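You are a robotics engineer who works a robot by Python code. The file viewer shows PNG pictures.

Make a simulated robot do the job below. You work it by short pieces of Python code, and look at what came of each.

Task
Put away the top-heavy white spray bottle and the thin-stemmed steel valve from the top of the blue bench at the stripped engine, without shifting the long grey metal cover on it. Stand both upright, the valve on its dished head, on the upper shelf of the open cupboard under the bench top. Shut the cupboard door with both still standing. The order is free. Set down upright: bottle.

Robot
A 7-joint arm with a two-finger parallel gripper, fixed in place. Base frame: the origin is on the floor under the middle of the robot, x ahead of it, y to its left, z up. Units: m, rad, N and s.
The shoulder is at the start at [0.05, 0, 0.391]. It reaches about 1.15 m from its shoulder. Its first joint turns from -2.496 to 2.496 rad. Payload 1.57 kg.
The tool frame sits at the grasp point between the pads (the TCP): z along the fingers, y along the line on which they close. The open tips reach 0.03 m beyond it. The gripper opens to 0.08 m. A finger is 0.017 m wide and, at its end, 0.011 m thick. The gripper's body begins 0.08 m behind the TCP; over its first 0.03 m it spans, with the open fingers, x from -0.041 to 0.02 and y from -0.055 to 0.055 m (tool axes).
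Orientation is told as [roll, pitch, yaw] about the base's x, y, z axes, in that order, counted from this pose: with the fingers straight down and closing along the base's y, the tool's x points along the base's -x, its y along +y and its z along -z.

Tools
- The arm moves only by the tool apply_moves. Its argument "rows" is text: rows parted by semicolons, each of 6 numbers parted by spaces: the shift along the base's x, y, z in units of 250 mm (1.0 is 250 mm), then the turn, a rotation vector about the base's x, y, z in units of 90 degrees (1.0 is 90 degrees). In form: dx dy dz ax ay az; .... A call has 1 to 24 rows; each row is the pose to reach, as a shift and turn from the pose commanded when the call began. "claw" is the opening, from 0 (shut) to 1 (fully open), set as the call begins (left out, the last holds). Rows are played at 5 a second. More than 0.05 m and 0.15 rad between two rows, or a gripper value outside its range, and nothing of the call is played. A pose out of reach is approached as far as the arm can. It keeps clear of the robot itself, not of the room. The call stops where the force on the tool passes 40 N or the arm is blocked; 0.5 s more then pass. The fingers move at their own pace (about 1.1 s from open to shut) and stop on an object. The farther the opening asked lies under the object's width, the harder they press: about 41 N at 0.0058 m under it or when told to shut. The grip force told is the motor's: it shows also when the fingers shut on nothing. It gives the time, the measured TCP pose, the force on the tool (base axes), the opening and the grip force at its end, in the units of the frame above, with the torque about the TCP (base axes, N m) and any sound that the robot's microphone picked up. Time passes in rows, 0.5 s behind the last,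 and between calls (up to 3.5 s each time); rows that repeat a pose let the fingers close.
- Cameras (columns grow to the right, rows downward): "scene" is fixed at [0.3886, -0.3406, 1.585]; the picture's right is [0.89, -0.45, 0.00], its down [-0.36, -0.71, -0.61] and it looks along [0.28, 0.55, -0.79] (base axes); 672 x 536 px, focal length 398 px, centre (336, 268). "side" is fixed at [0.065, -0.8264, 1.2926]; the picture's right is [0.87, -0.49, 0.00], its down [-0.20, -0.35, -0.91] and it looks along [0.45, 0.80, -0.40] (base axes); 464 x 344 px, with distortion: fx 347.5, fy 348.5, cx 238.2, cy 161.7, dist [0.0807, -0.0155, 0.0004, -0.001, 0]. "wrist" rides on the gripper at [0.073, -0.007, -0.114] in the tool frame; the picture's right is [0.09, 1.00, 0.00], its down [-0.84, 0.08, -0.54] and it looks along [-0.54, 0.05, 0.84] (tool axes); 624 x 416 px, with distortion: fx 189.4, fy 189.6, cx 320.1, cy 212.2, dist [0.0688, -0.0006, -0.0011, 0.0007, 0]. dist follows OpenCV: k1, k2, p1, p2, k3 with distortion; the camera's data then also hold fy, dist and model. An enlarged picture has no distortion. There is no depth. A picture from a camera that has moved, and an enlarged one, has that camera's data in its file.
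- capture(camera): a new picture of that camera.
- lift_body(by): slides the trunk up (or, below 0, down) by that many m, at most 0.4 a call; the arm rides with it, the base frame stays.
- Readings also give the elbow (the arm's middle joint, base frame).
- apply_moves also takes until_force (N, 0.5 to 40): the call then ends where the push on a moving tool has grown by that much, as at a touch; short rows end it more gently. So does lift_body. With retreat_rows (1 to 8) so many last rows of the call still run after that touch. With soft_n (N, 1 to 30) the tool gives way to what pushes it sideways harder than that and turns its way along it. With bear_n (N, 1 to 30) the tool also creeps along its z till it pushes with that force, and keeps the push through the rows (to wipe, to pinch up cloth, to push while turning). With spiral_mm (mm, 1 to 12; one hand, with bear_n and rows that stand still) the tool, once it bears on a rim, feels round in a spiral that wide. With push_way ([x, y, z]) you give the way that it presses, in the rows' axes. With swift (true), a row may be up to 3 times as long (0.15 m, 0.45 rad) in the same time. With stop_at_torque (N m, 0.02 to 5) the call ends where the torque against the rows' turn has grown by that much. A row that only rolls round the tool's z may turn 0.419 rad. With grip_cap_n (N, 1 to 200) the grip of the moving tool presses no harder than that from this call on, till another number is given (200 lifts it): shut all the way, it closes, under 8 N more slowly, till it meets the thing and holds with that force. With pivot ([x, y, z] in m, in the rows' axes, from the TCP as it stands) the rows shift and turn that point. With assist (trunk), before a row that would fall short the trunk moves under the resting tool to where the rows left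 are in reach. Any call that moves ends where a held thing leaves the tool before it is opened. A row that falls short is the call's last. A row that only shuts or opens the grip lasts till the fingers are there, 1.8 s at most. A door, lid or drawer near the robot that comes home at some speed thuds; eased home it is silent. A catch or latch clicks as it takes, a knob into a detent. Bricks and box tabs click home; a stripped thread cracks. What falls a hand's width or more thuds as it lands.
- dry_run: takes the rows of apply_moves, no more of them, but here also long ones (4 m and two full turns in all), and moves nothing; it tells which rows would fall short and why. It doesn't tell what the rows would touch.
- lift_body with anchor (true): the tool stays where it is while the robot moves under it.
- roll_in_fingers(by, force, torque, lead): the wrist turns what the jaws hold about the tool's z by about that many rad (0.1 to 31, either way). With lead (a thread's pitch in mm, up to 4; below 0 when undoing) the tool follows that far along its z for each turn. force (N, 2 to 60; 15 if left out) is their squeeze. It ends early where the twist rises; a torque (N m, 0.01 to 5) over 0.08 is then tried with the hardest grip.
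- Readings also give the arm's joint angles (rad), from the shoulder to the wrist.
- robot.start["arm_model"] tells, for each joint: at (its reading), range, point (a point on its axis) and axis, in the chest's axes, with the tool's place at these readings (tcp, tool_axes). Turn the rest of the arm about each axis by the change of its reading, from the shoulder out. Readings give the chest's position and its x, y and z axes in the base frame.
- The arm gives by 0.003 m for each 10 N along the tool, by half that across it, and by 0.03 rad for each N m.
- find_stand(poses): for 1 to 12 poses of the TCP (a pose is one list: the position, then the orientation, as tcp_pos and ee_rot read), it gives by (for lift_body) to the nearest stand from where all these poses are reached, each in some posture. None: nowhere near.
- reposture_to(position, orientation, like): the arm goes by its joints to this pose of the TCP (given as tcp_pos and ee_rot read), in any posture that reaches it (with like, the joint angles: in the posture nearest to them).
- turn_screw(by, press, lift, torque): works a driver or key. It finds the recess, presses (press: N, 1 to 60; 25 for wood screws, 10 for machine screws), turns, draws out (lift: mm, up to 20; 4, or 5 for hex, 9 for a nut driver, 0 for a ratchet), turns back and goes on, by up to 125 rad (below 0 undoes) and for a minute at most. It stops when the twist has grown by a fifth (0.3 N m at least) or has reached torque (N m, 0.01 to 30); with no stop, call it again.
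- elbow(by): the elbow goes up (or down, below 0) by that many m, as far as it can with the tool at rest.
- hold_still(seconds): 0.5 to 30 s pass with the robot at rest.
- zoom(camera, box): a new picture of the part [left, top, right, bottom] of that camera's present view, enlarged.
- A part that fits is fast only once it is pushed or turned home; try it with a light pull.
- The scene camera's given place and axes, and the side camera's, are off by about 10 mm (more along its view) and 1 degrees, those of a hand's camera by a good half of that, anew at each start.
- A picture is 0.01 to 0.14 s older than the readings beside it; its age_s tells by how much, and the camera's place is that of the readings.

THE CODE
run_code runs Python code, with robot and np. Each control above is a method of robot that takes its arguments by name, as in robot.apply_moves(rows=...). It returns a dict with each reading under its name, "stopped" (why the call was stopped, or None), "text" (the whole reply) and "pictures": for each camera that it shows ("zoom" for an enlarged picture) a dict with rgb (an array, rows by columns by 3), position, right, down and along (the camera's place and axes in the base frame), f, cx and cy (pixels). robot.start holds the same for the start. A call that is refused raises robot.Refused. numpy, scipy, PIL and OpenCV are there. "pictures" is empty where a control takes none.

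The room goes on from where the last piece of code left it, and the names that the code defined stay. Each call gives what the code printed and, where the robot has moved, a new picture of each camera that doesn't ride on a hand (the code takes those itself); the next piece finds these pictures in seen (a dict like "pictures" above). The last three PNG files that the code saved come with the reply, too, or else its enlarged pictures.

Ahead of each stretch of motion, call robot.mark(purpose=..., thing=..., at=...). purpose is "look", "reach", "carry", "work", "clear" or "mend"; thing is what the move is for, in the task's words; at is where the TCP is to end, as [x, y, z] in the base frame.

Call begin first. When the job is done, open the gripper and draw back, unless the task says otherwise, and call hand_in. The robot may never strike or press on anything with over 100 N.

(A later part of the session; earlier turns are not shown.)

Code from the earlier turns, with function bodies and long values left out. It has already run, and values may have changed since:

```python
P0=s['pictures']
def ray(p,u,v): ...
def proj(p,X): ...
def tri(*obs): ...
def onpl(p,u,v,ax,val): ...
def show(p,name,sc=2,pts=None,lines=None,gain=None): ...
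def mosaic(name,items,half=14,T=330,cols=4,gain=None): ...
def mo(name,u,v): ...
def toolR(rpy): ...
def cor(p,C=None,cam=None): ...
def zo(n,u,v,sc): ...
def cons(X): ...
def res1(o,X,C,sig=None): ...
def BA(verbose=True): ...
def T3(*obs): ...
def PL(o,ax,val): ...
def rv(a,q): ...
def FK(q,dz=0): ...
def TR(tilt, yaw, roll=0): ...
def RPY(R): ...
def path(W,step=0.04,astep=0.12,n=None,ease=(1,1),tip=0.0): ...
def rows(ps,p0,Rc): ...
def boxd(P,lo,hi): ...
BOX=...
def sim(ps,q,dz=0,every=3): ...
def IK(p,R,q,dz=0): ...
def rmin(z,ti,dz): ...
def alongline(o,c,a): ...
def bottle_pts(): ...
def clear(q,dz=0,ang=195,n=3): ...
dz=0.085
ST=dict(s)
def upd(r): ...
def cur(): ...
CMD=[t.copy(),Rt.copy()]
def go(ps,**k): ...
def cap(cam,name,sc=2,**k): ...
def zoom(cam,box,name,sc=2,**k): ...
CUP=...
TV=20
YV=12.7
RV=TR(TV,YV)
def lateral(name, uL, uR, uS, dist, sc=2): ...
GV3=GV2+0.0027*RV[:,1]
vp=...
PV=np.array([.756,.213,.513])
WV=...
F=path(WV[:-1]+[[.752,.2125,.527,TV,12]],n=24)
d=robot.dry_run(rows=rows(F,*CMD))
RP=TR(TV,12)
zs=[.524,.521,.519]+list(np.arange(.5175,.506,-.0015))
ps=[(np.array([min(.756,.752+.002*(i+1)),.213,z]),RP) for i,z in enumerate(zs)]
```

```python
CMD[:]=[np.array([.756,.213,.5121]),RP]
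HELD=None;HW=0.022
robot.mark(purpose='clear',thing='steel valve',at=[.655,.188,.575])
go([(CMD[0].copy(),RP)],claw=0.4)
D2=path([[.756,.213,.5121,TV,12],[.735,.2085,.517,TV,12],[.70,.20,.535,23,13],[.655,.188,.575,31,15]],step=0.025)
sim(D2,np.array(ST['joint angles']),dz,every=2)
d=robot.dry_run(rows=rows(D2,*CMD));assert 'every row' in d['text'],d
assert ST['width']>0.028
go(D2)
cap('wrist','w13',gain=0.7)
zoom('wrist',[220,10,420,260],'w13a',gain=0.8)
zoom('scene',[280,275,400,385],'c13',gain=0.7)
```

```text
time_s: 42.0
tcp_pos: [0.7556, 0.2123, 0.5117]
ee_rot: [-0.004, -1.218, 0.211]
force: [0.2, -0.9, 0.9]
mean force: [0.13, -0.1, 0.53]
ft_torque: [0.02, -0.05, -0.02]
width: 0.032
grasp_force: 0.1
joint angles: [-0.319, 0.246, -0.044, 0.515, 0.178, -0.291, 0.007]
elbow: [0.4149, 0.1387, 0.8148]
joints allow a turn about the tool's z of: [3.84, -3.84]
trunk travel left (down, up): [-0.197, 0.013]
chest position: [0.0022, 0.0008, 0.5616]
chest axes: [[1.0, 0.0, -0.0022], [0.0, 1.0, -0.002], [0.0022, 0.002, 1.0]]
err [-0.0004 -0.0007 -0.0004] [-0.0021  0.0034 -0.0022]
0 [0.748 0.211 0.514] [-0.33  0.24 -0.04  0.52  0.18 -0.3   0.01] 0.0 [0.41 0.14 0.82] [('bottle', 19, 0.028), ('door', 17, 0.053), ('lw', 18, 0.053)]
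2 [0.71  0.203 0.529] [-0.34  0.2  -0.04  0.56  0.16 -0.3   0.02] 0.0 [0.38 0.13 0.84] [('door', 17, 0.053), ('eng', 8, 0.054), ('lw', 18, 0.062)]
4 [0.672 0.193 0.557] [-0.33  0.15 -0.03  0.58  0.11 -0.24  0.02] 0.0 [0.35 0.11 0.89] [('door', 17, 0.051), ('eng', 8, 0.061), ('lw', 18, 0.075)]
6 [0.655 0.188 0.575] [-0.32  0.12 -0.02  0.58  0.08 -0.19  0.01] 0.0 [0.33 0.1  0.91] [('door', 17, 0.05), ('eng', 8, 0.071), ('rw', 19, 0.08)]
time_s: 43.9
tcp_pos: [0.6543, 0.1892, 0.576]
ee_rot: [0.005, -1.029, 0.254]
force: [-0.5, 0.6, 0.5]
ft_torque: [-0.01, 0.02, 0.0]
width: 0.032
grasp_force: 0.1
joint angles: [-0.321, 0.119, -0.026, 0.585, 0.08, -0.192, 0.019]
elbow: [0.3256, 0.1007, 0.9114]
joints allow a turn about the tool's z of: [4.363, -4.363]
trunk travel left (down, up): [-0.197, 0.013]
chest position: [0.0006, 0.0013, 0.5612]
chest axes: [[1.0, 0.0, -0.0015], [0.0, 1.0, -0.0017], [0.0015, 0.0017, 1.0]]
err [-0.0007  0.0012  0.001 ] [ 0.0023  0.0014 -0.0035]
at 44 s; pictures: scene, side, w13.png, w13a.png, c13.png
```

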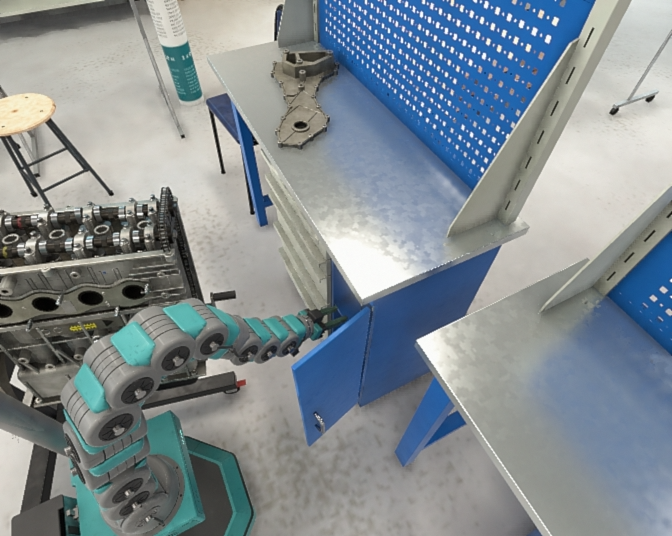

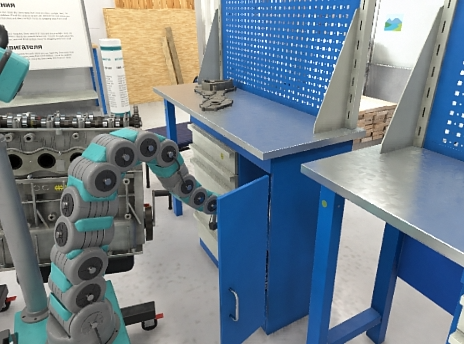

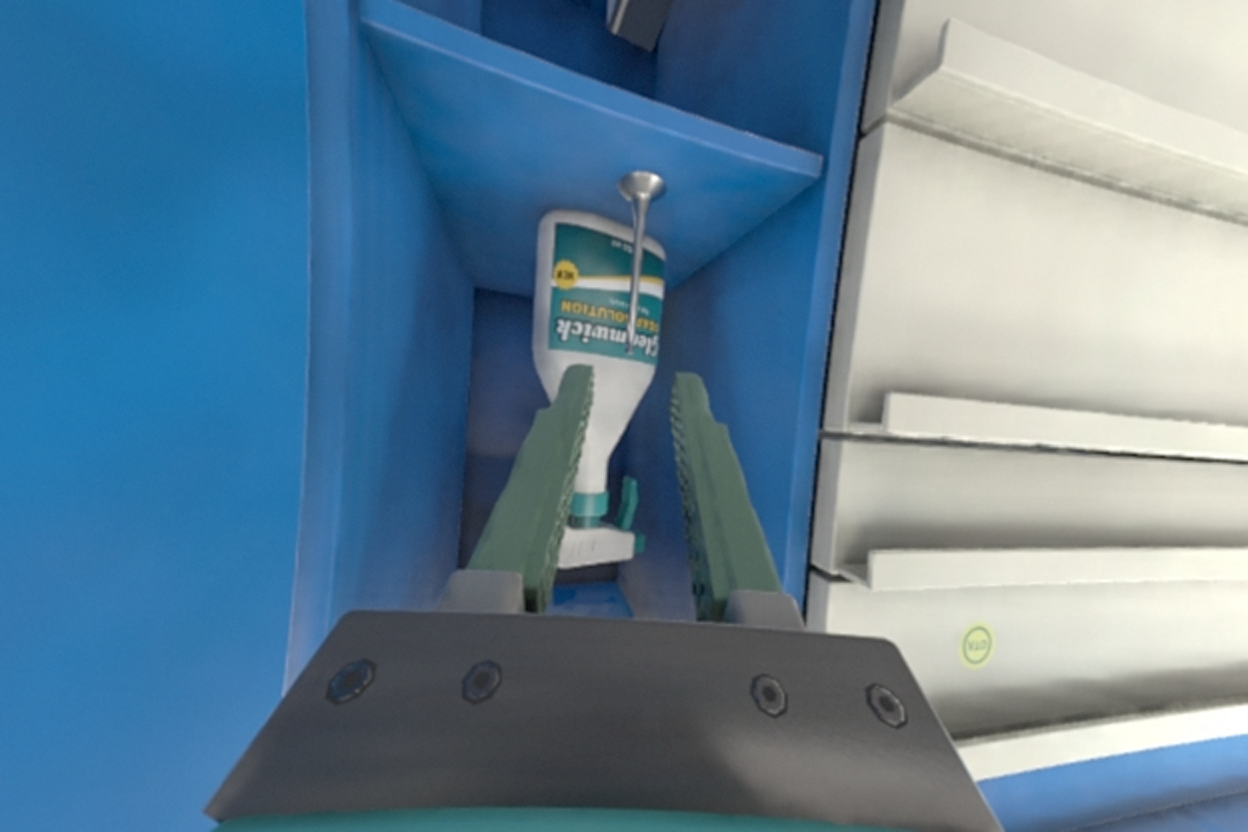

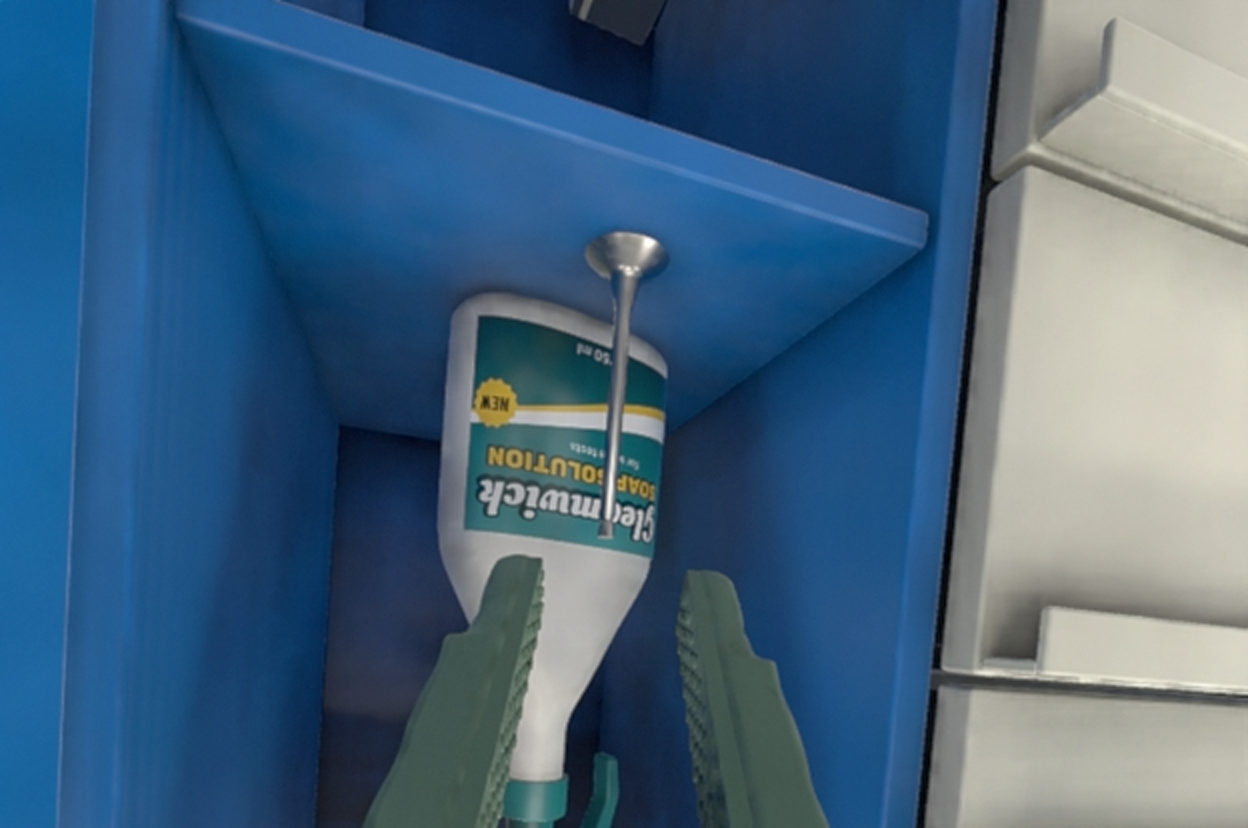

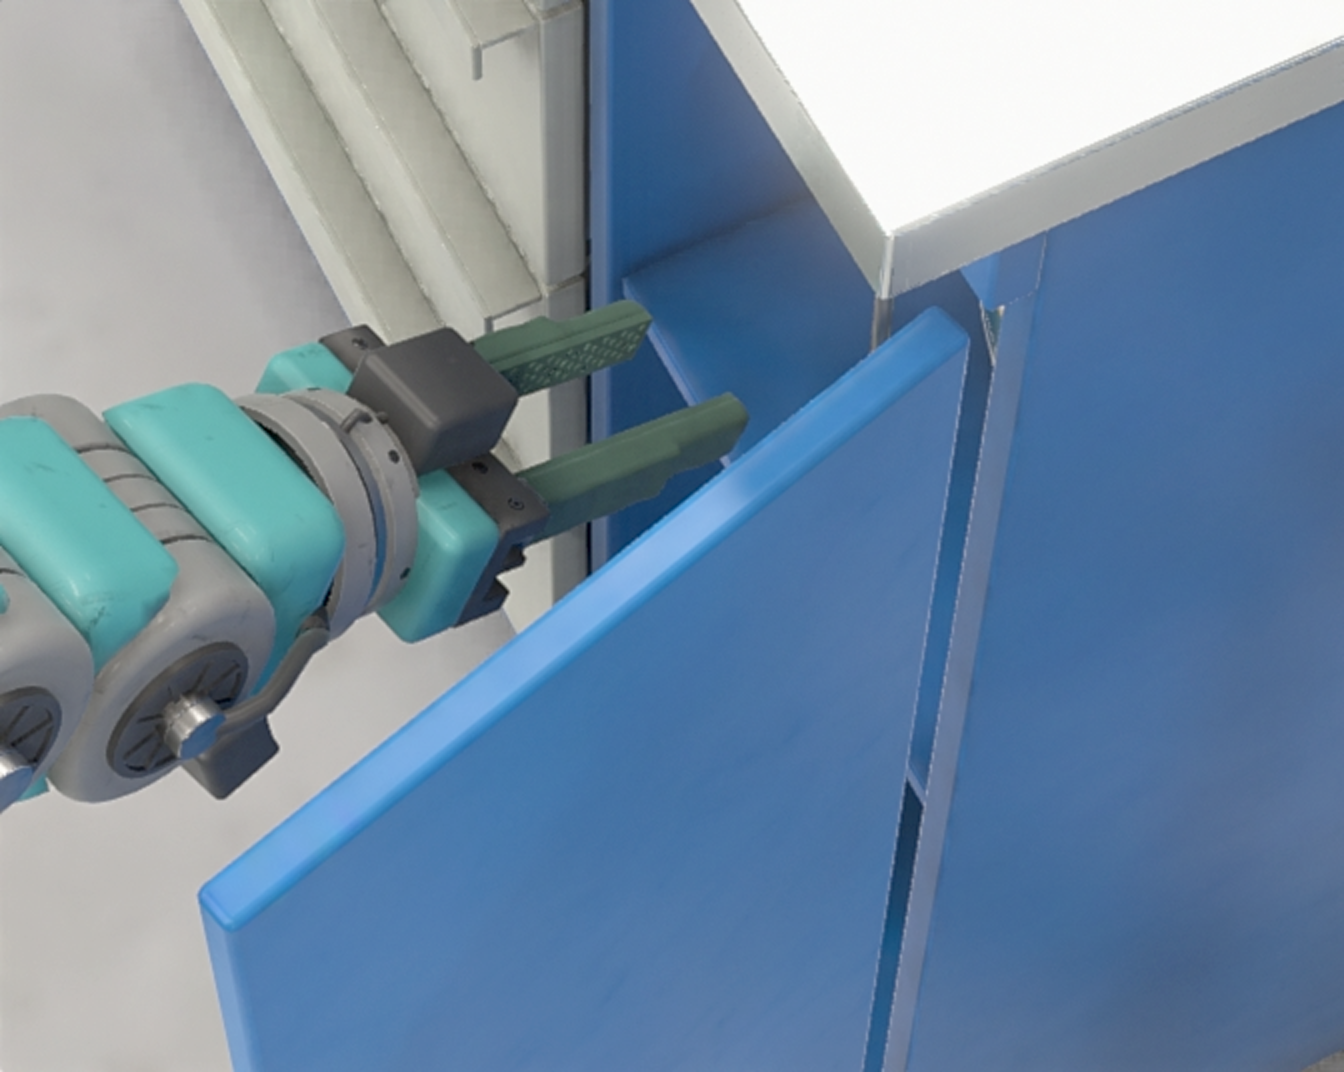

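```python
HINGE=np.array([.6955,.0705]);HW=0.006
TC=np.array([[a,b,c] for a in(-.0085,.0085) for b,c in[(-.009,0),(.009,0),(-.011,-.003),(.011,-.003),(-.015,-.023),(.015,-.023)]])
def doorw(phi,gap=0,r=0.19):
    f=np.clip((195-phi)/105,0,1)
    ti=np.interp(f,[0,.4,1],[56,50,28]);ya=np.interp(f,[0,.3,1],[30,30,17]);zt=np.interp(f,[0,1],[.70,.675])
    R=TR(ti,ya);a=np.radians(phi);u=np.array([np.cos(a),np.sin(a),0]);n=np.array([-np.sin(a),np.cos(a),0])
    tip=np.r_[HINGE,zt]+r*u+n*(gap+(-(TC@R.T)@n).max())
    return [*(tip-0.03*R[:,2]),ti,ya]
def wp(w): return (np.array(w[:3]),TR(*w[3:]))
W0=doorw(195,0.015);print(np.round(W0,3))
H1=path([[.655,.188,.575,31,15],[.56,.15,.665,45,16],[.455,.085,.755,56,16],[.415,.01,.778,60,17],[.435,-.035,.755,59,24],W0],step=0.035);print(len(H1))
q=sim(H1,np.array(ST['joint angles']),dz,every=1)
phis=np.linspace(195,97,22)
H2=[wp(doorw(195,0.006))]+[wp(doorw(a)) for a in phis]
for a,(p,R) in zip([195,*phis,90],H2+[wp(doorw(90))]):
    q,e=IK(p,R,q,dz);print(round(a),p.round(3),q.round(2),round(e,4),clear(q,dz,a))
print(robot.dry_run(rows=rows(H1+H2[2::4]+[wp(doorw(90))],*CMD))['text'])
```

```text
[ 0.505 -0.014  0.725 56.    30.   ]
17
0 [0.647 0.185 0.583] [-0.32  0.11 -0.02  0.58  0.07 -0.17  0.02] 0.0 [0.32 0.1  0.92] [('door', 17, 0.051), ('eng', 8, 0.074), ('rw', 19, 0.097)]
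1 [0.63 0.18 0.6 ] [-0.32  0.08 -0.02  0.58  0.06 -0.13  0.01] 0.0 [0.3  0.09 0.94] [('door', 17, 0.05), ('eng', 10, 0.081), ('rw', 19, 0.1)]
2 [0.606 0.171 0.623] [-0.31  0.05 -0.02  0.58  0.05 -0.08  0.  ] 0.0 [0.27 0.08 0.97] [('door', 17, 0.047), ('eng', 10, 0.086), ('rw', 19, 0.108)]
3 [0.582 0.16  0.645] [-0.3   0.02 -0.01  0.58  0.04 -0.02 -0.01] 0.0 [0.24 0.06 0.99] [('door', 17, 0.043), ('eng', 11, 0.09), ('rw', 19, 0.121)]
4 [0.558 0.149 0.667] [-0.29 -0.01 -0.01  0.57  0.03  0.03 -0.02] 0.0 [0.21 0.05 1.  ] [('door', 17, 0.038), ('eng', 11, 0.094), ('rw', 19, 0.137)]
5 [0.534 0.137 0.689] [-0.27 -0.03 -0.    0.57  0.02  0.08 -0.03] 0.0 [0.18 0.04 1.02] [('door', 17, 0.033), ('eng', 11, 0.1), ('top', 15, 0.156)]
6 [0.51  0.125 0.71 ] [-0.26 -0.06  0.    0.56  0.02  0.13 -0.03] 0.0 [0.16 0.03 1.03] [('door', 17, 0.033), ('eng', 12, 0.104), ('top', 15, 0.171)]
7 [0.486 0.111 0.731] [-0.24 -0.08  0.01  0.55  0.    0.18 -0.05] 0.0 [0.13 0.01 1.04] [('door', 17, 0.043), ('eng', 12, 0.111), ('top', 19, 0.18)]
8 [0.463 0.093 0.749] [-0.2  -0.1   0.03  0.54 -0.01  0.22 -0.07] 0.0 [0.11 0.   1.05] [('door', 19, 0.054), ('eng', 12, 0.124), ('top', 19, 0.19)]
9 [0.442 0.07  0.763] [-0.15 -0.11  0.05  0.53 -0.05  0.26 -0.1 ] 0.0 [ 0.09 -0.02  1.05] [('door', 19, 0.037), ('eng', 16, 0.137), ('top', 19, 0.203)]
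10 [0.425 0.042 0.773] [-0.07 -0.13  0.09  0.52 -0.09  0.3  -0.15] 0.0001 [ 0.07 -0.04  1.05] [('door', 19, 0.026), ('eng', 16, 0.158), ('top', 19, 0.217)]
11 [0.415 0.01  0.778] [ 0.02 -0.13  0.14  0.52 -0.15  0.32 -0.22] 0.0001 [ 0.06 -0.06  1.05] [('door', 19, 0.033), ('eng', 16, 0.188), ('top', 19, 0.229)]
12 [ 0.423 -0.021  0.768] [ 0.12 -0.12  0.22  0.52 -0.24  0.32 -0.33] 0.0001 [ 0.07 -0.09  1.04] [('door', 18, 0.036), ('eng', 16, 0.223), ('top', 19, 0.232)]
13 [ 0.445 -0.035  0.749] [ 0.16 -0.09  0.28  0.51 -0.31  0.31 -0.44] 0.0001 [ 0.09 -0.12  1.03] [('door', 18, 0.03), ('top', 19, 0.224), ('eng', 16, 0.246)]
14 [ 0.475 -0.029  0.735] [ 0.13 -0.07  0.3   0.51 -0.33  0.29 -0.49] 0.0 [ 0.13 -0.13  1.02] [('door', 18, 0.02), ('top', 19, 0.203), ('rail', 19, 0.224)]
15 [ 0.496 -0.019  0.727] [ 0.09 -0.05  0.3   0.5  -0.33  0.28 -0.5 ] 0.0 [ 0.15 -0.13  1.02] [('door', 18, 0.016), ('top', 19, 0.188), ('rail', 19, 0.203)]
16 [ 0.505 -0.014  0.725] [ 0.08 -0.04  0.3   0.5  -0.33  0.27 -0.5 ] 0.0 [ 0.16 -0.13  1.01] [('door', 18, 0.013), ('top', 15, 0.181), ('rail', 19, 0.194)]
195 [ 0.502 -0.005  0.725] [ 0.06 -0.05  0.29  0.5  -0.32  0.26 -0.48] 0.0 [('door', 18, 0.004), ('top', 15, 0.18), ('rail', 19, 0.193)]
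195 [0.501 0.    0.725] [ 0.06 -0.05  0.28  0.51 -0.31  0.26 -0.47] 0.0 [('door', 18, -0.002), ('top', 15, 0.179), ('rail', 19, 0.192)]
190 [0.496 0.016 0.724] [ 0.04 -0.06  0.27  0.52 -0.29  0.25 -0.45] 0.0 [('door', 18, -0.002), ('top', 15, 0.18), ('rail', 19, 0.192)]
186 [0.493 0.031 0.722] [ 0.02 -0.06  0.26  0.53 -0.28  0.23 -0.42] 0.0 [('door', 18, -0.001), ('top', 15, 0.181), ('rail', 19, 0.192)]
181 [0.49  0.046 0.721] [-0.   -0.07  0.24  0.54 -0.26  0.22 -0.4 ] 0.0 [('door', 18, -0.001), ('top', 15, 0.181), ('eng', 16, 0.191)]
176 [0.49  0.062 0.72 ] [-0.03 -0.07  0.23  0.54 -0.24  0.21 -0.37] 0.0 [('door', 18, -0.0), ('eng', 16, 0.177), ('top', 17, 0.18)]
172 [0.49  0.077 0.718] [-0.07 -0.07  0.21  0.55 -0.22  0.19 -0.34] 0.0 [('door', 18, 0.0), ('eng', 16, 0.164), ('top', 17, 0.177)]
167 [0.492 0.093 0.717] [-0.11 -0.07  0.19  0.55 -0.2   0.18 -0.32] 0.0 [('door', 18, 0.0), ('eng', 16, 0.152), ('top', 17, 0.174)]
162 [0.495 0.108 0.716] [-0.15 -0.07  0.17  0.55 -0.18  0.17 -0.29] 0.0 [('door', 18, 0.001), ('eng', 16, 0.141), ('top', 17, 0.171)]
158 [0.499 0.124 0.714] [-0.19 -0.06  0.15  0.56 -0.15  0.15 -0.25] 0.0 [('door', 18, 0.001), ('eng', 16, 0.131), ('top', 17, 0.169)]
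153 [0.504 0.138 0.713] [-0.23 -0.06  0.12  0.56 -0.12  0.14 -0.21] 0.0 [('door', 18, 0.001), ('eng', 12, 0.119), ('top', 17, 0.166)]
148 [0.511 0.153 0.711] [-0.26 -0.05  0.1   0.56 -0.1   0.12 -0.18] 0.0 [('door', 18, 0.002), ('eng', 12, 0.106), ('crank', 18, 0.163)]
144 [0.518 0.166 0.71 ] [-0.29 -0.05  0.08  0.56 -0.07  0.1  -0.15] 0.0 [('door', 18, 0.002), ('eng', 12, 0.095), ('crank', 16, 0.153)]
139 [0.527 0.179 0.708] [-0.32 -0.04  0.06  0.56 -0.05  0.08 -0.12] 0.0 [('door', 18, 0.002), ('eng', 12, 0.084), ('crank', 16, 0.141)]
134 [0.537 0.191 0.706] [-0.35 -0.03  0.04  0.56 -0.02  0.06 -0.09] 0.0 [('door', 18, 0.002), ('eng', 12, 0.076), ('crank', 16, 0.131)]
130 [0.548 0.203 0.704] [-0.37 -0.02  0.02  0.56  0.    0.04 -0.07] 0.0 [('door', 18, 0.002), ('eng', 11, 0.07), ('crank', 16, 0.123)]
125 [0.56  0.213 0.703] [-0.39 -0.01  0.01  0.56  0.02  0.02 -0.04] 0.0 [('door', 18, 0.002), ('eng', 11, 0.06), ('crank', 16, 0.116)]
120 [0.572 0.222 0.701] [-0.41  0.   -0.01  0.55  0.04  0.01 -0.02] 0.0 [('door', 18, 0.002), ('eng', 11, 0.053), ('draw', 18, 0.109)]
116 [0.586 0.23  0.699] [-0.41  0.02 -0.03  0.55  0.07 -0.01  0.  ] 0.0 [('door', 18, 0.002), ('eng', 11, 0.047), ('draw', 18, 0.093)]
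111 [0.6   0.237 0.697] [-0.42  0.03 -0.04  0.54  0.08 -0.02  0.02] 0.0 [('door', 18, 0.001), ('eng', 11, 0.044), ('draw', 18, 0.078)]
106 [0.614 0.243 0.696] [-0.42  0.04 -0.05  0.54  0.1  -0.04  0.03] 0.0 [('door', 19, 0.002), ('eng', 10, 0.04), ('draw', 18, 0.066)]
102 [0.628 0.247 0.694] [-0.42  0.05 -0.07  0.53  0.12 -0.05  0.05] 0.0 [('door', 19, 0.002), ('eng', 10, 0.034), ('draw', 18, 0.055)]
97 [0.642 0.25  0.692] [-0.41  0.06 -0.08  0.53  0.14 -0.07  0.06] 0.0 [('door', 19, 0.002), ('eng', 10, 0.031), ('draw', 18, 0.047)]
90 [0.664 0.253 0.689] [-0.4   0.08 -0.1   0.52  0.17 -0.09  0.07] 0.0 [('door', 19, 0.001), ('eng', 10, 0.03), ('lw', 18, 0.036)]
every row is in reach
at 44 s; pictures: scene, side
```

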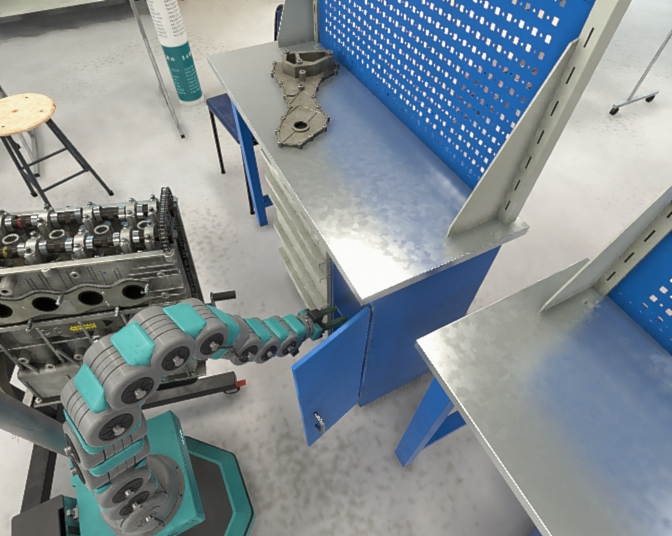

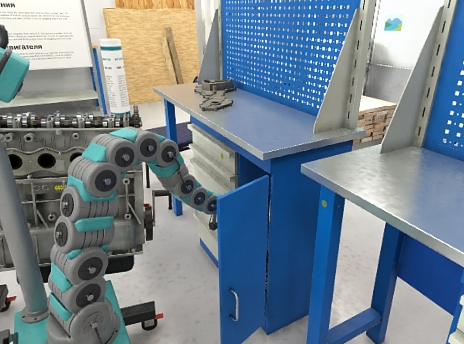

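```python
print('head',PL((P0['side'],38,100),1,-0.06),PL((P0['side'],38,100),1,0),'mast',PL((P0['side'],20,195),1,0))
def doorw(phi,gap=0):
    f=np.clip((195-phi)/105,0,1);r=np.interp(f,[0,1],[.19,.18])
    ti=np.interp(f,[0,.4,1],[60,52,28]);ya=np.interp(f,[0,.3,1],[28,30,23]);zt=np.interp(f,[0,1],[.705,.675])
    R=TR(ti,ya);a=np.radians(phi);u=np.array([np.cos(a),np.sin(a),0]);n=np.array([-np.sin(a),np.cos(a),0])
    tip=np.r_[HINGE,zt]+r*u+n*(gap+(-(TC@R.T)@n).max())
    return [*(tip-0.03*R[:,2]),ti,ya]
W0=doorw(195,0.015)
H1=path([[.655,.188,.575,31,15],[.56,.155,.665,47,15],[.46,.09,.755,62,14],[.42,.01,.778,67,14],[.44,-.037,.757,66,20],W0],step=0.035);print(len(H1))
q=np.array(ST['joint angles'])
for p,R in H1:
    q,e=IK(p,R,q,dz);print(p.round(3),q.round(2),round(FK(q,dz)[2][:,0].min(),3),clear(q,dz,195,2))
phis=np.r_[195,192,np.linspace(187.5,103,19),99.5,97.5]
H2=[wp(doorw(195,0.007))]+[wp(doorw(a)) for a in phis]
for i,(a,(p,R)) in enumerate(zip([195,*phis,90],H2+[wp(doorw(90))])):
    q,e=IK(p,R,q,dz)
    if i%3==0: print(round(a),p.round(3),q.round(2),round(e,4),clear(q,dz,a))
print(robot.dry_run(rows=rows(H1+H2[3::4]+[wp(doorw(90))],*CMD))['text'])
```

```text
head [ 0.0664 -0.06    1.1194] [0.0662 0.     1.1069] mast [-0.0066  0.      0.9092]
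17
[0.647 0.186 0.583] [-0.32  0.11 -0.03  0.58  0.08 -0.17  0.02] 0.051 [('door', 17, 0.052), ('eng', 8, 0.073)]
[0.63  0.182 0.6  ] [-0.32  0.08 -0.03  0.58  0.08 -0.13  0.02] 0.051 [('door', 17, 0.052), ('eng', 10, 0.077)]
[0.605 0.174 0.622] [-0.32  0.05 -0.03  0.58  0.07 -0.07  0.01] 0.051 [('door', 17, 0.051), ('eng', 10, 0.079)]
[0.581 0.164 0.645] [-0.31  0.02 -0.03  0.57  0.07 -0.01  0.01] 0.051 [('door', 17, 0.048), ('eng', 11, 0.083)]
[0.558 0.154 0.667] [-0.3  -0.   -0.03  0.56  0.06  0.05  0.  ] 0.047 [('door', 17, 0.044), ('eng', 11, 0.085)]
[0.534 0.143 0.689] [-0.29 -0.02 -0.02  0.55  0.06  0.11 -0.  ] 0.029 [('door', 17, 0.04), ('eng', 11, 0.09)]
[0.511 0.13  0.711] [-0.27 -0.04 -0.02  0.53  0.05  0.17 -0.01] 0.014 [('door', 17, 0.041), ('eng', 11, 0.097)]
[0.488 0.116 0.732] [-0.25 -0.06 -0.01  0.52  0.04  0.23 -0.02] 0.001 [('door', 17, 0.05), ('eng', 12, 0.103)]
[0.466 0.097 0.751] [-0.22 -0.07 -0.    0.5   0.02  0.28 -0.04] -0.011 [('door', 19, 0.057), ('eng', 12, 0.115)]
[0.446 0.072 0.763] [-0.17 -0.09  0.02  0.49 -0.01  0.32 -0.07] -0.021 [('door', 19, 0.038), ('eng', 12, 0.135)]
[0.429 0.044 0.773] [-0.11 -0.1   0.05  0.49 -0.05  0.35 -0.11] -0.029 [('door', 19, 0.024), ('eng', 16, 0.156)]
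[0.42  0.012 0.778] [-0.04 -0.1   0.09  0.48 -0.11  0.37 -0.16] -0.034 [('door', 19, 0.031), ('eng', 16, 0.184)]
[ 0.427 -0.02   0.77 ] [ 0.04 -0.09  0.15  0.48 -0.18  0.37 -0.25] -0.03 [('door', 18, 0.034), ('eng', 16, 0.218)]
[ 0.447 -0.037  0.753] [ 0.08 -0.08  0.21  0.48 -0.26  0.35 -0.36] -0.015 [('door', 18, 0.032), ('top', 18, 0.224)]
[ 0.478 -0.03   0.74 ] [ 0.07 -0.05  0.24  0.48 -0.28  0.33 -0.42] 0.002 [('door', 18, 0.023), ('top', 15, 0.199)]
[ 0.498 -0.019  0.733] [ 0.04 -0.04  0.25  0.48 -0.29  0.31 -0.44] 0.014 [('door', 18, 0.018), ('top', 15, 0.18)]
[ 0.506 -0.013  0.731] [ 0.03 -0.04  0.25  0.48 -0.29  0.3  -0.45] 0.019 [('door', 18, 0.014), ('top', 15, 0.172)]
195 [ 0.504 -0.006  0.731] [ 0.02 -0.04  0.24  0.48 -0.28  0.29 -0.44] 0.0 [('door', 18, 0.006), ('top', 15, 0.171), ('rail', 19, 0.191)]
188 [0.496 0.026 0.728] [-0.02 -0.05  0.22  0.5  -0.25  0.27 -0.39] 0.0 [('door', 18, -0.002), ('top', 15, 0.172), ('rail', 19, 0.189)]
173 [0.493 0.072 0.724] [-0.09 -0.06  0.19  0.53 -0.2   0.23 -0.34] 0.0 [('door', 18, -0.0), ('eng', 16, 0.169), ('top', 17, 0.171)]
159 [0.501 0.117 0.719] [-0.19 -0.05  0.15  0.54 -0.15  0.18 -0.27] 0.0 [('door', 18, 0.001), ('eng', 16, 0.139), ('top', 17, 0.162)]
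145 [0.52  0.159 0.713] [-0.28 -0.04  0.11  0.54 -0.09  0.13 -0.2 ] 0.0 [('door', 18, 0.002), ('eng', 12, 0.106), ('top', 17, 0.152)]
131 [0.549 0.194 0.707] [-0.34 -0.02  0.07  0.55 -0.05  0.07 -0.14] 0.0 [('door', 18, 0.002), ('eng', 12, 0.087), ('crank', 16, 0.135)]
117 [0.586 0.22  0.701] [-0.38  0.01  0.05  0.54 -0.01  0.01 -0.11] 0.0 [('door', 18, 0.002), ('eng', 11, 0.072), ('draw', 18, 0.1)]
103 [0.626 0.235 0.695] [-0.38  0.05  0.04  0.54  0.   -0.05 -0.09] 0.0 [('door', 19, 0.002), ('draw', 18, 0.066), ('eng', 10, 0.073)]
90 [0.664 0.24  0.689] [-0.38  0.08  0.04  0.53 -0.   -0.09 -0.1 ] 0.0 [('door', 19, 0.001), ('lw', 18, 0.045), ('draw', 18, 0.055)]
every row is in reach
at 44 s; pictures: scene, side
```

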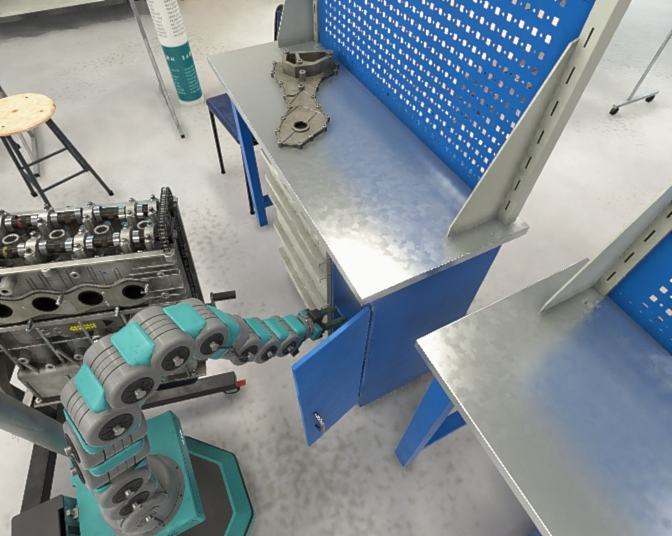

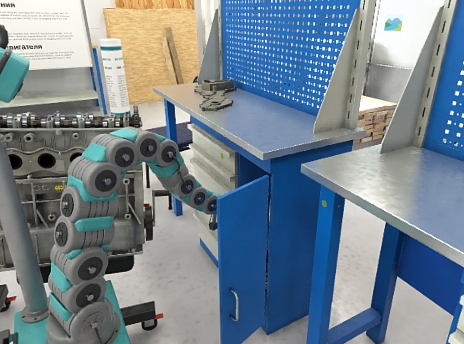

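```python
zoom('side',[0,30,200,344],'sm',2);zoom('scene',[0,340,245,536],'cm',1.5)
for z in [.35,.4,.5,.7,.9]: print(z,PL((P0['scene'],95,462),2,z),PL((P0['scene'],0,413),2,z))
for y in [.1,.15,.2]: print(y,PL((P0['side'],8,200),1,y),PL((P0['side'],40,320),1,y),PL((P0['side'],38,100),1,y))
```

```text
0.35 [-0.0955  0.1853  0.35  ] [-0.332   0.4553  0.35  ]
0.4 [-0.0756  0.1641  0.4   ] [-0.3024  0.4231  0.4   ]
0.5 [-0.0358  0.1218  0.5   ] [-0.2433  0.3587  0.5   ]
0.7 [0.0437 0.0372 0.7   ] [-0.125   0.2299  0.7   ]
0.9 [ 0.1232 -0.0474  0.9   ] [-0.0068  0.1011  0.9   ]
0.1 [-0.0408  0.1     0.8579] [-0.0448  0.1     0.4806] [0.0658 0.1    1.0862]
0.15 [-0.0468  0.15    0.8351] [-0.051   0.15    0.4373] [0.0656 0.15   1.0758]
0.2 [-0.0527  0.2     0.8123] [-0.0572  0.2     0.3941] [0.0655 0.2    1.0654]
at 44 s; pictures: sm.png, cm.png
```

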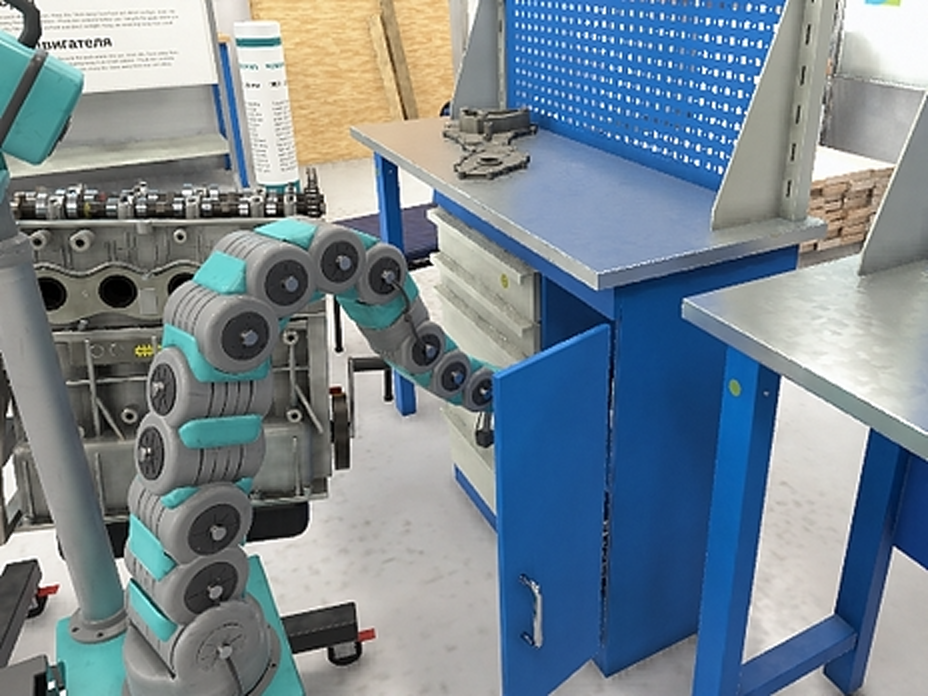

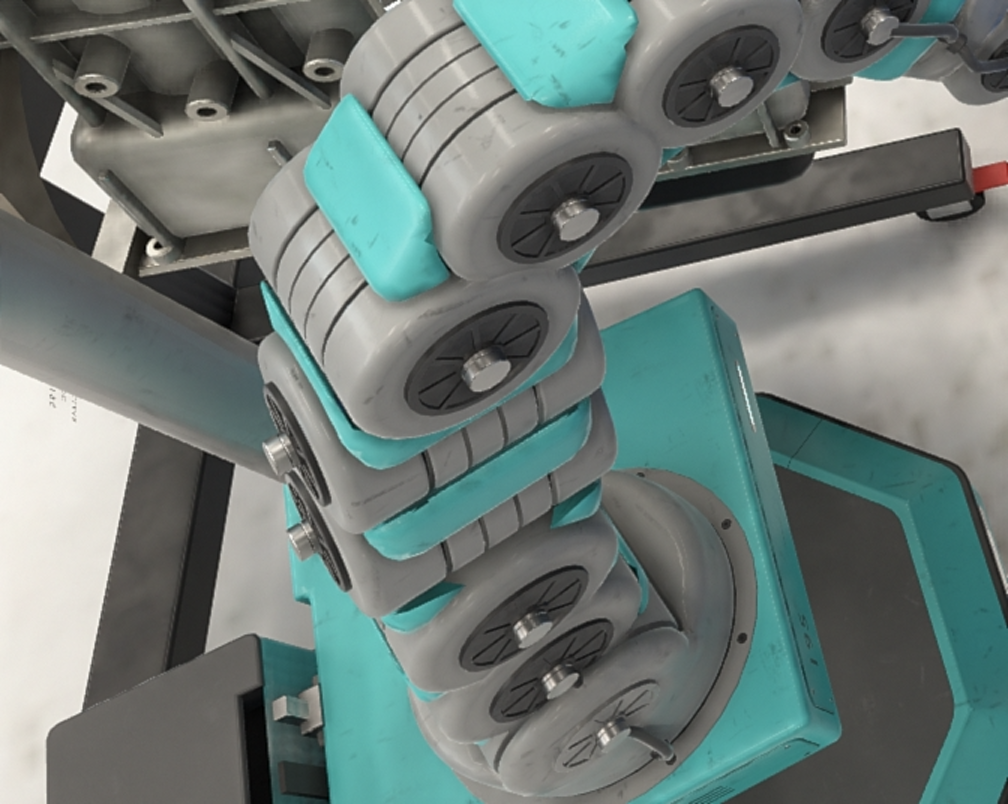

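```python
robot.mark(purpose='reach',thing='cupboard door',at=[float(x) for x in W0[:3]])
go(H1,claw=0.02)
print(clear(np.array(ST['joint angles']),dz))
print(robot.dry_run(rows=rows(H2,*CMD))['text'],len(H2))
cap('wrist','w14',gain=0.7)
zoom('scene',[240,270,400,420],'c14',gain=0.8)
```

```text
time_s: 48.4
tcp_pos: [0.5075, -0.0145, 0.7313]
ee_rot: [0.002, -0.521, 0.487]
force: [-0.1, 0.3, -0.8]
ft_torque: [-0.05, 0.02, 0.02]
width: 0.0027
grasp_force: 0.0
joint angles: [0.03, -0.035, 0.25, 0.478, -0.284, 0.298, -0.449]
elbow: [0.1709, -0.1097, 1.026]
joints allow a turn about the tool's z of: [4.363, -2.967]
trunk travel left (down, up): [-0.197, 0.013]
chest position: [0.0002, -0.0001, 0.562]
chest axes: [[1.0, 0.0, -0.0006], [0.0, 1.0, -0.0005], [0.0006, 0.0005, 1.0]]
err [ 0.0013 -0.0011  0.0003] [ 0.0003  0.0031 -0.0007]
[('door', 18, 0.014), ('top', 15, 0.17), ('rail', 19, 0.191)]
every row is in reach 24
at 48 s; pictures: scene, side, w14.png, c14.png
```

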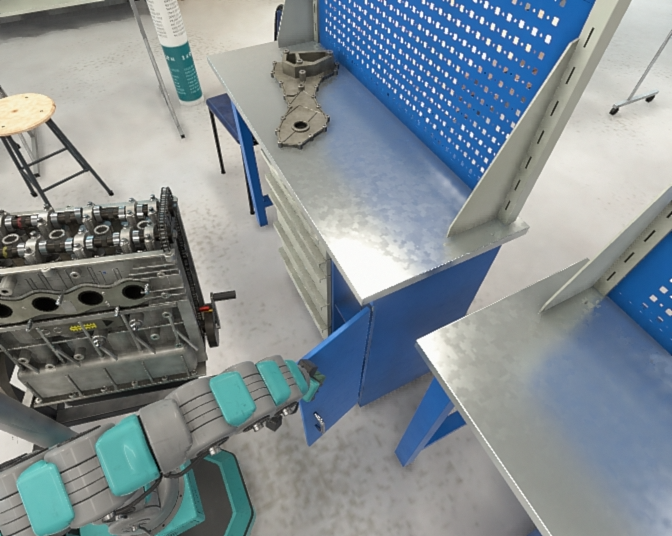

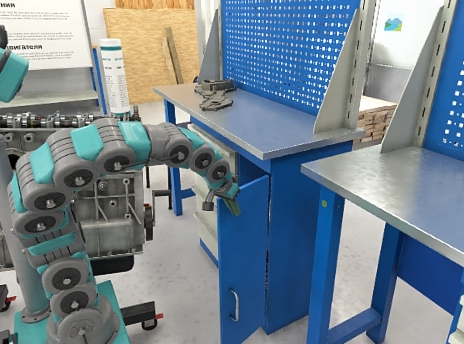

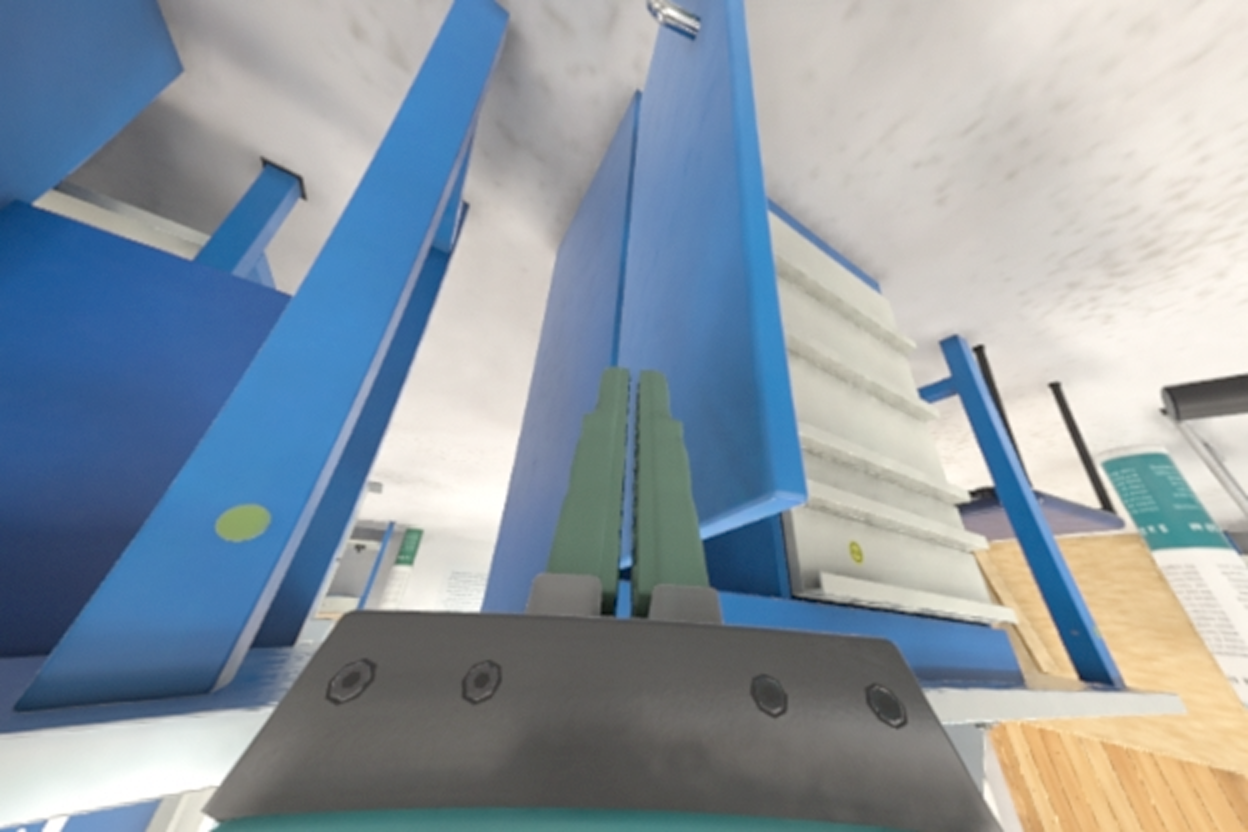

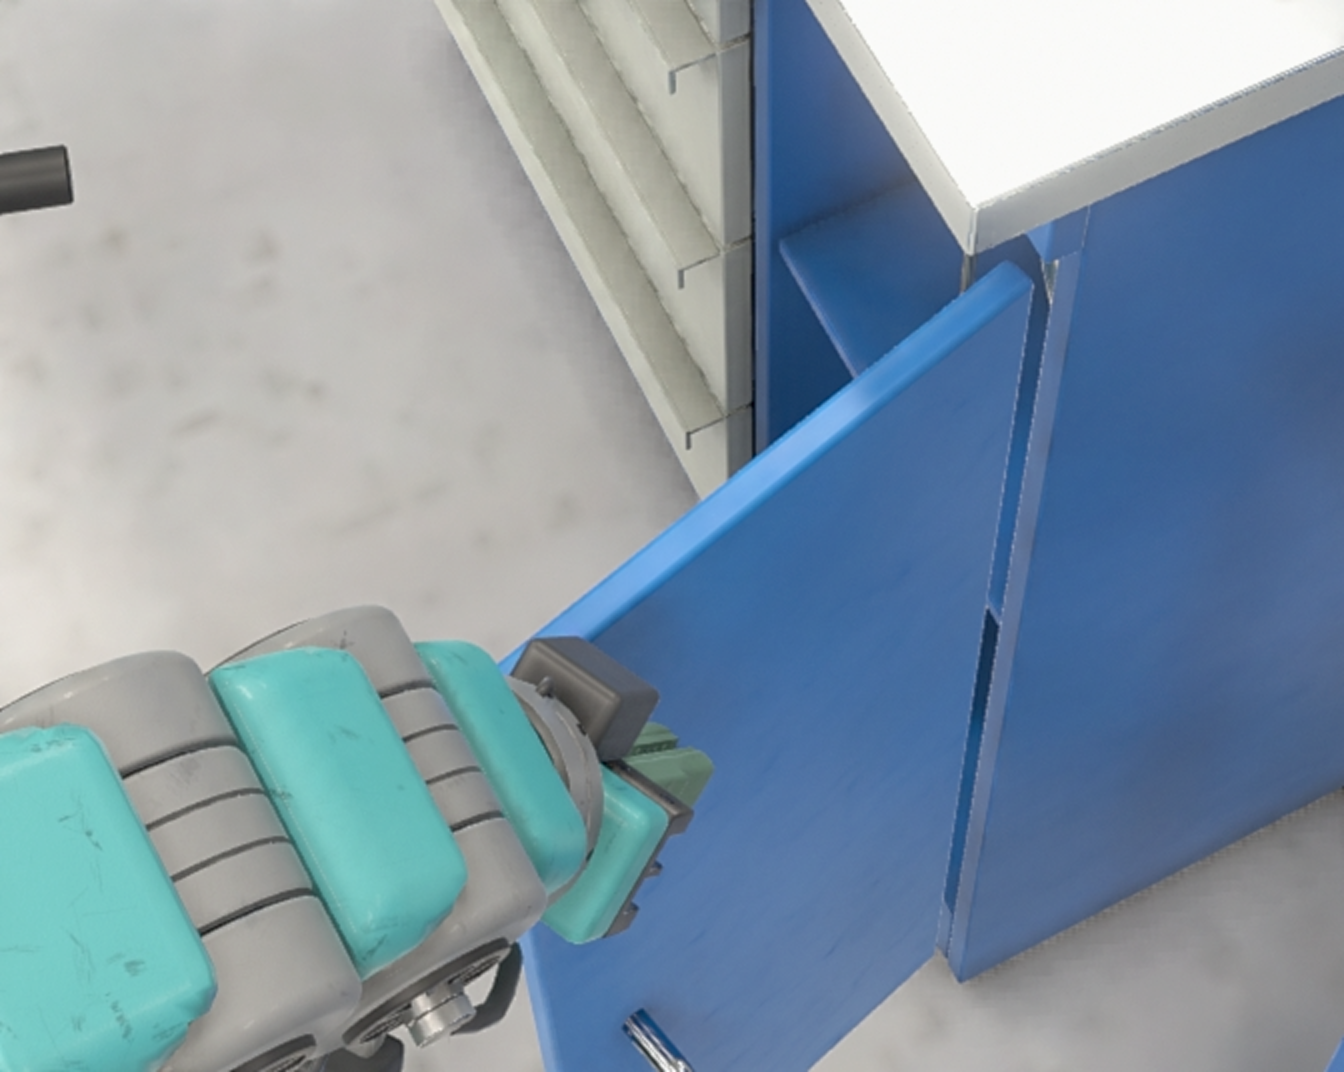

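```python
phis=np.r_[195,192,np.linspace(188,109,19),106,104]
H2=[wp(doorw(195,0.007))]+[wp(doorw(a)) for a in phis]
robot.mark(purpose='work',thing='cupboard door',at=[float(x) for x in doorw(90)[:3]])
go(H2)
print(clear(np.array(ST['joint angles']),dz,104))
def doorlines(phi):
    a=np.radians(phi);e=HINGE+0.234*np.array([np.cos(a),np.sin(a)])
    return [([*HINGE,.758],[*e,.758]),([*e,.758],[*e,.07]),([*HINGE,.07],[*e,.07])]
cap('wrist','w15',gain=0.7,lines=doorlines(104))
zoom('scene',[240,240,420,420],'c15',gain=0.8,lines=doorlines(104))
zoom('side',[180,135,300,225],'s15',3,gain=0.8,lines=doorlines(104))
```

```text
time_s: 53.8
tcp_pos: [0.6244, 0.2341, 0.6939]
ee_rot: [-0.003, -0.99, 0.424]
force: [-0.6, -0.7, 0.2]
ft_torque: [-0.01, -0.01, -0.01]
width: 0.0027
grasp_force: 0.1
joint angles: [-0.384, 0.045, 0.037, 0.536, 0.005, -0.044, -0.091]
elbow: [0.2622, 0.0677, 0.9855]
joints allow a turn about the tool's z of: [4.887, -4.887]
trunk travel left (down, up): [-0.197, 0.013]
chest position: [0.0, 0.0023, 0.5609]
chest axes: [[1.0, 0.0, -0.0011], [0.0, 1.0, -0.0016], [0.0011, 0.0016, 1.0]]
err [ 0.0016 -0.0005 -0.0016] [-0.0011 -0.0016 -0.0032]
[('door', 19, -0.001), ('draw', 18, 0.066), ('eng', 10, 0.072)]
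at 54 s; pictures: scene, side, w15.png, c15.png, s15.png
```

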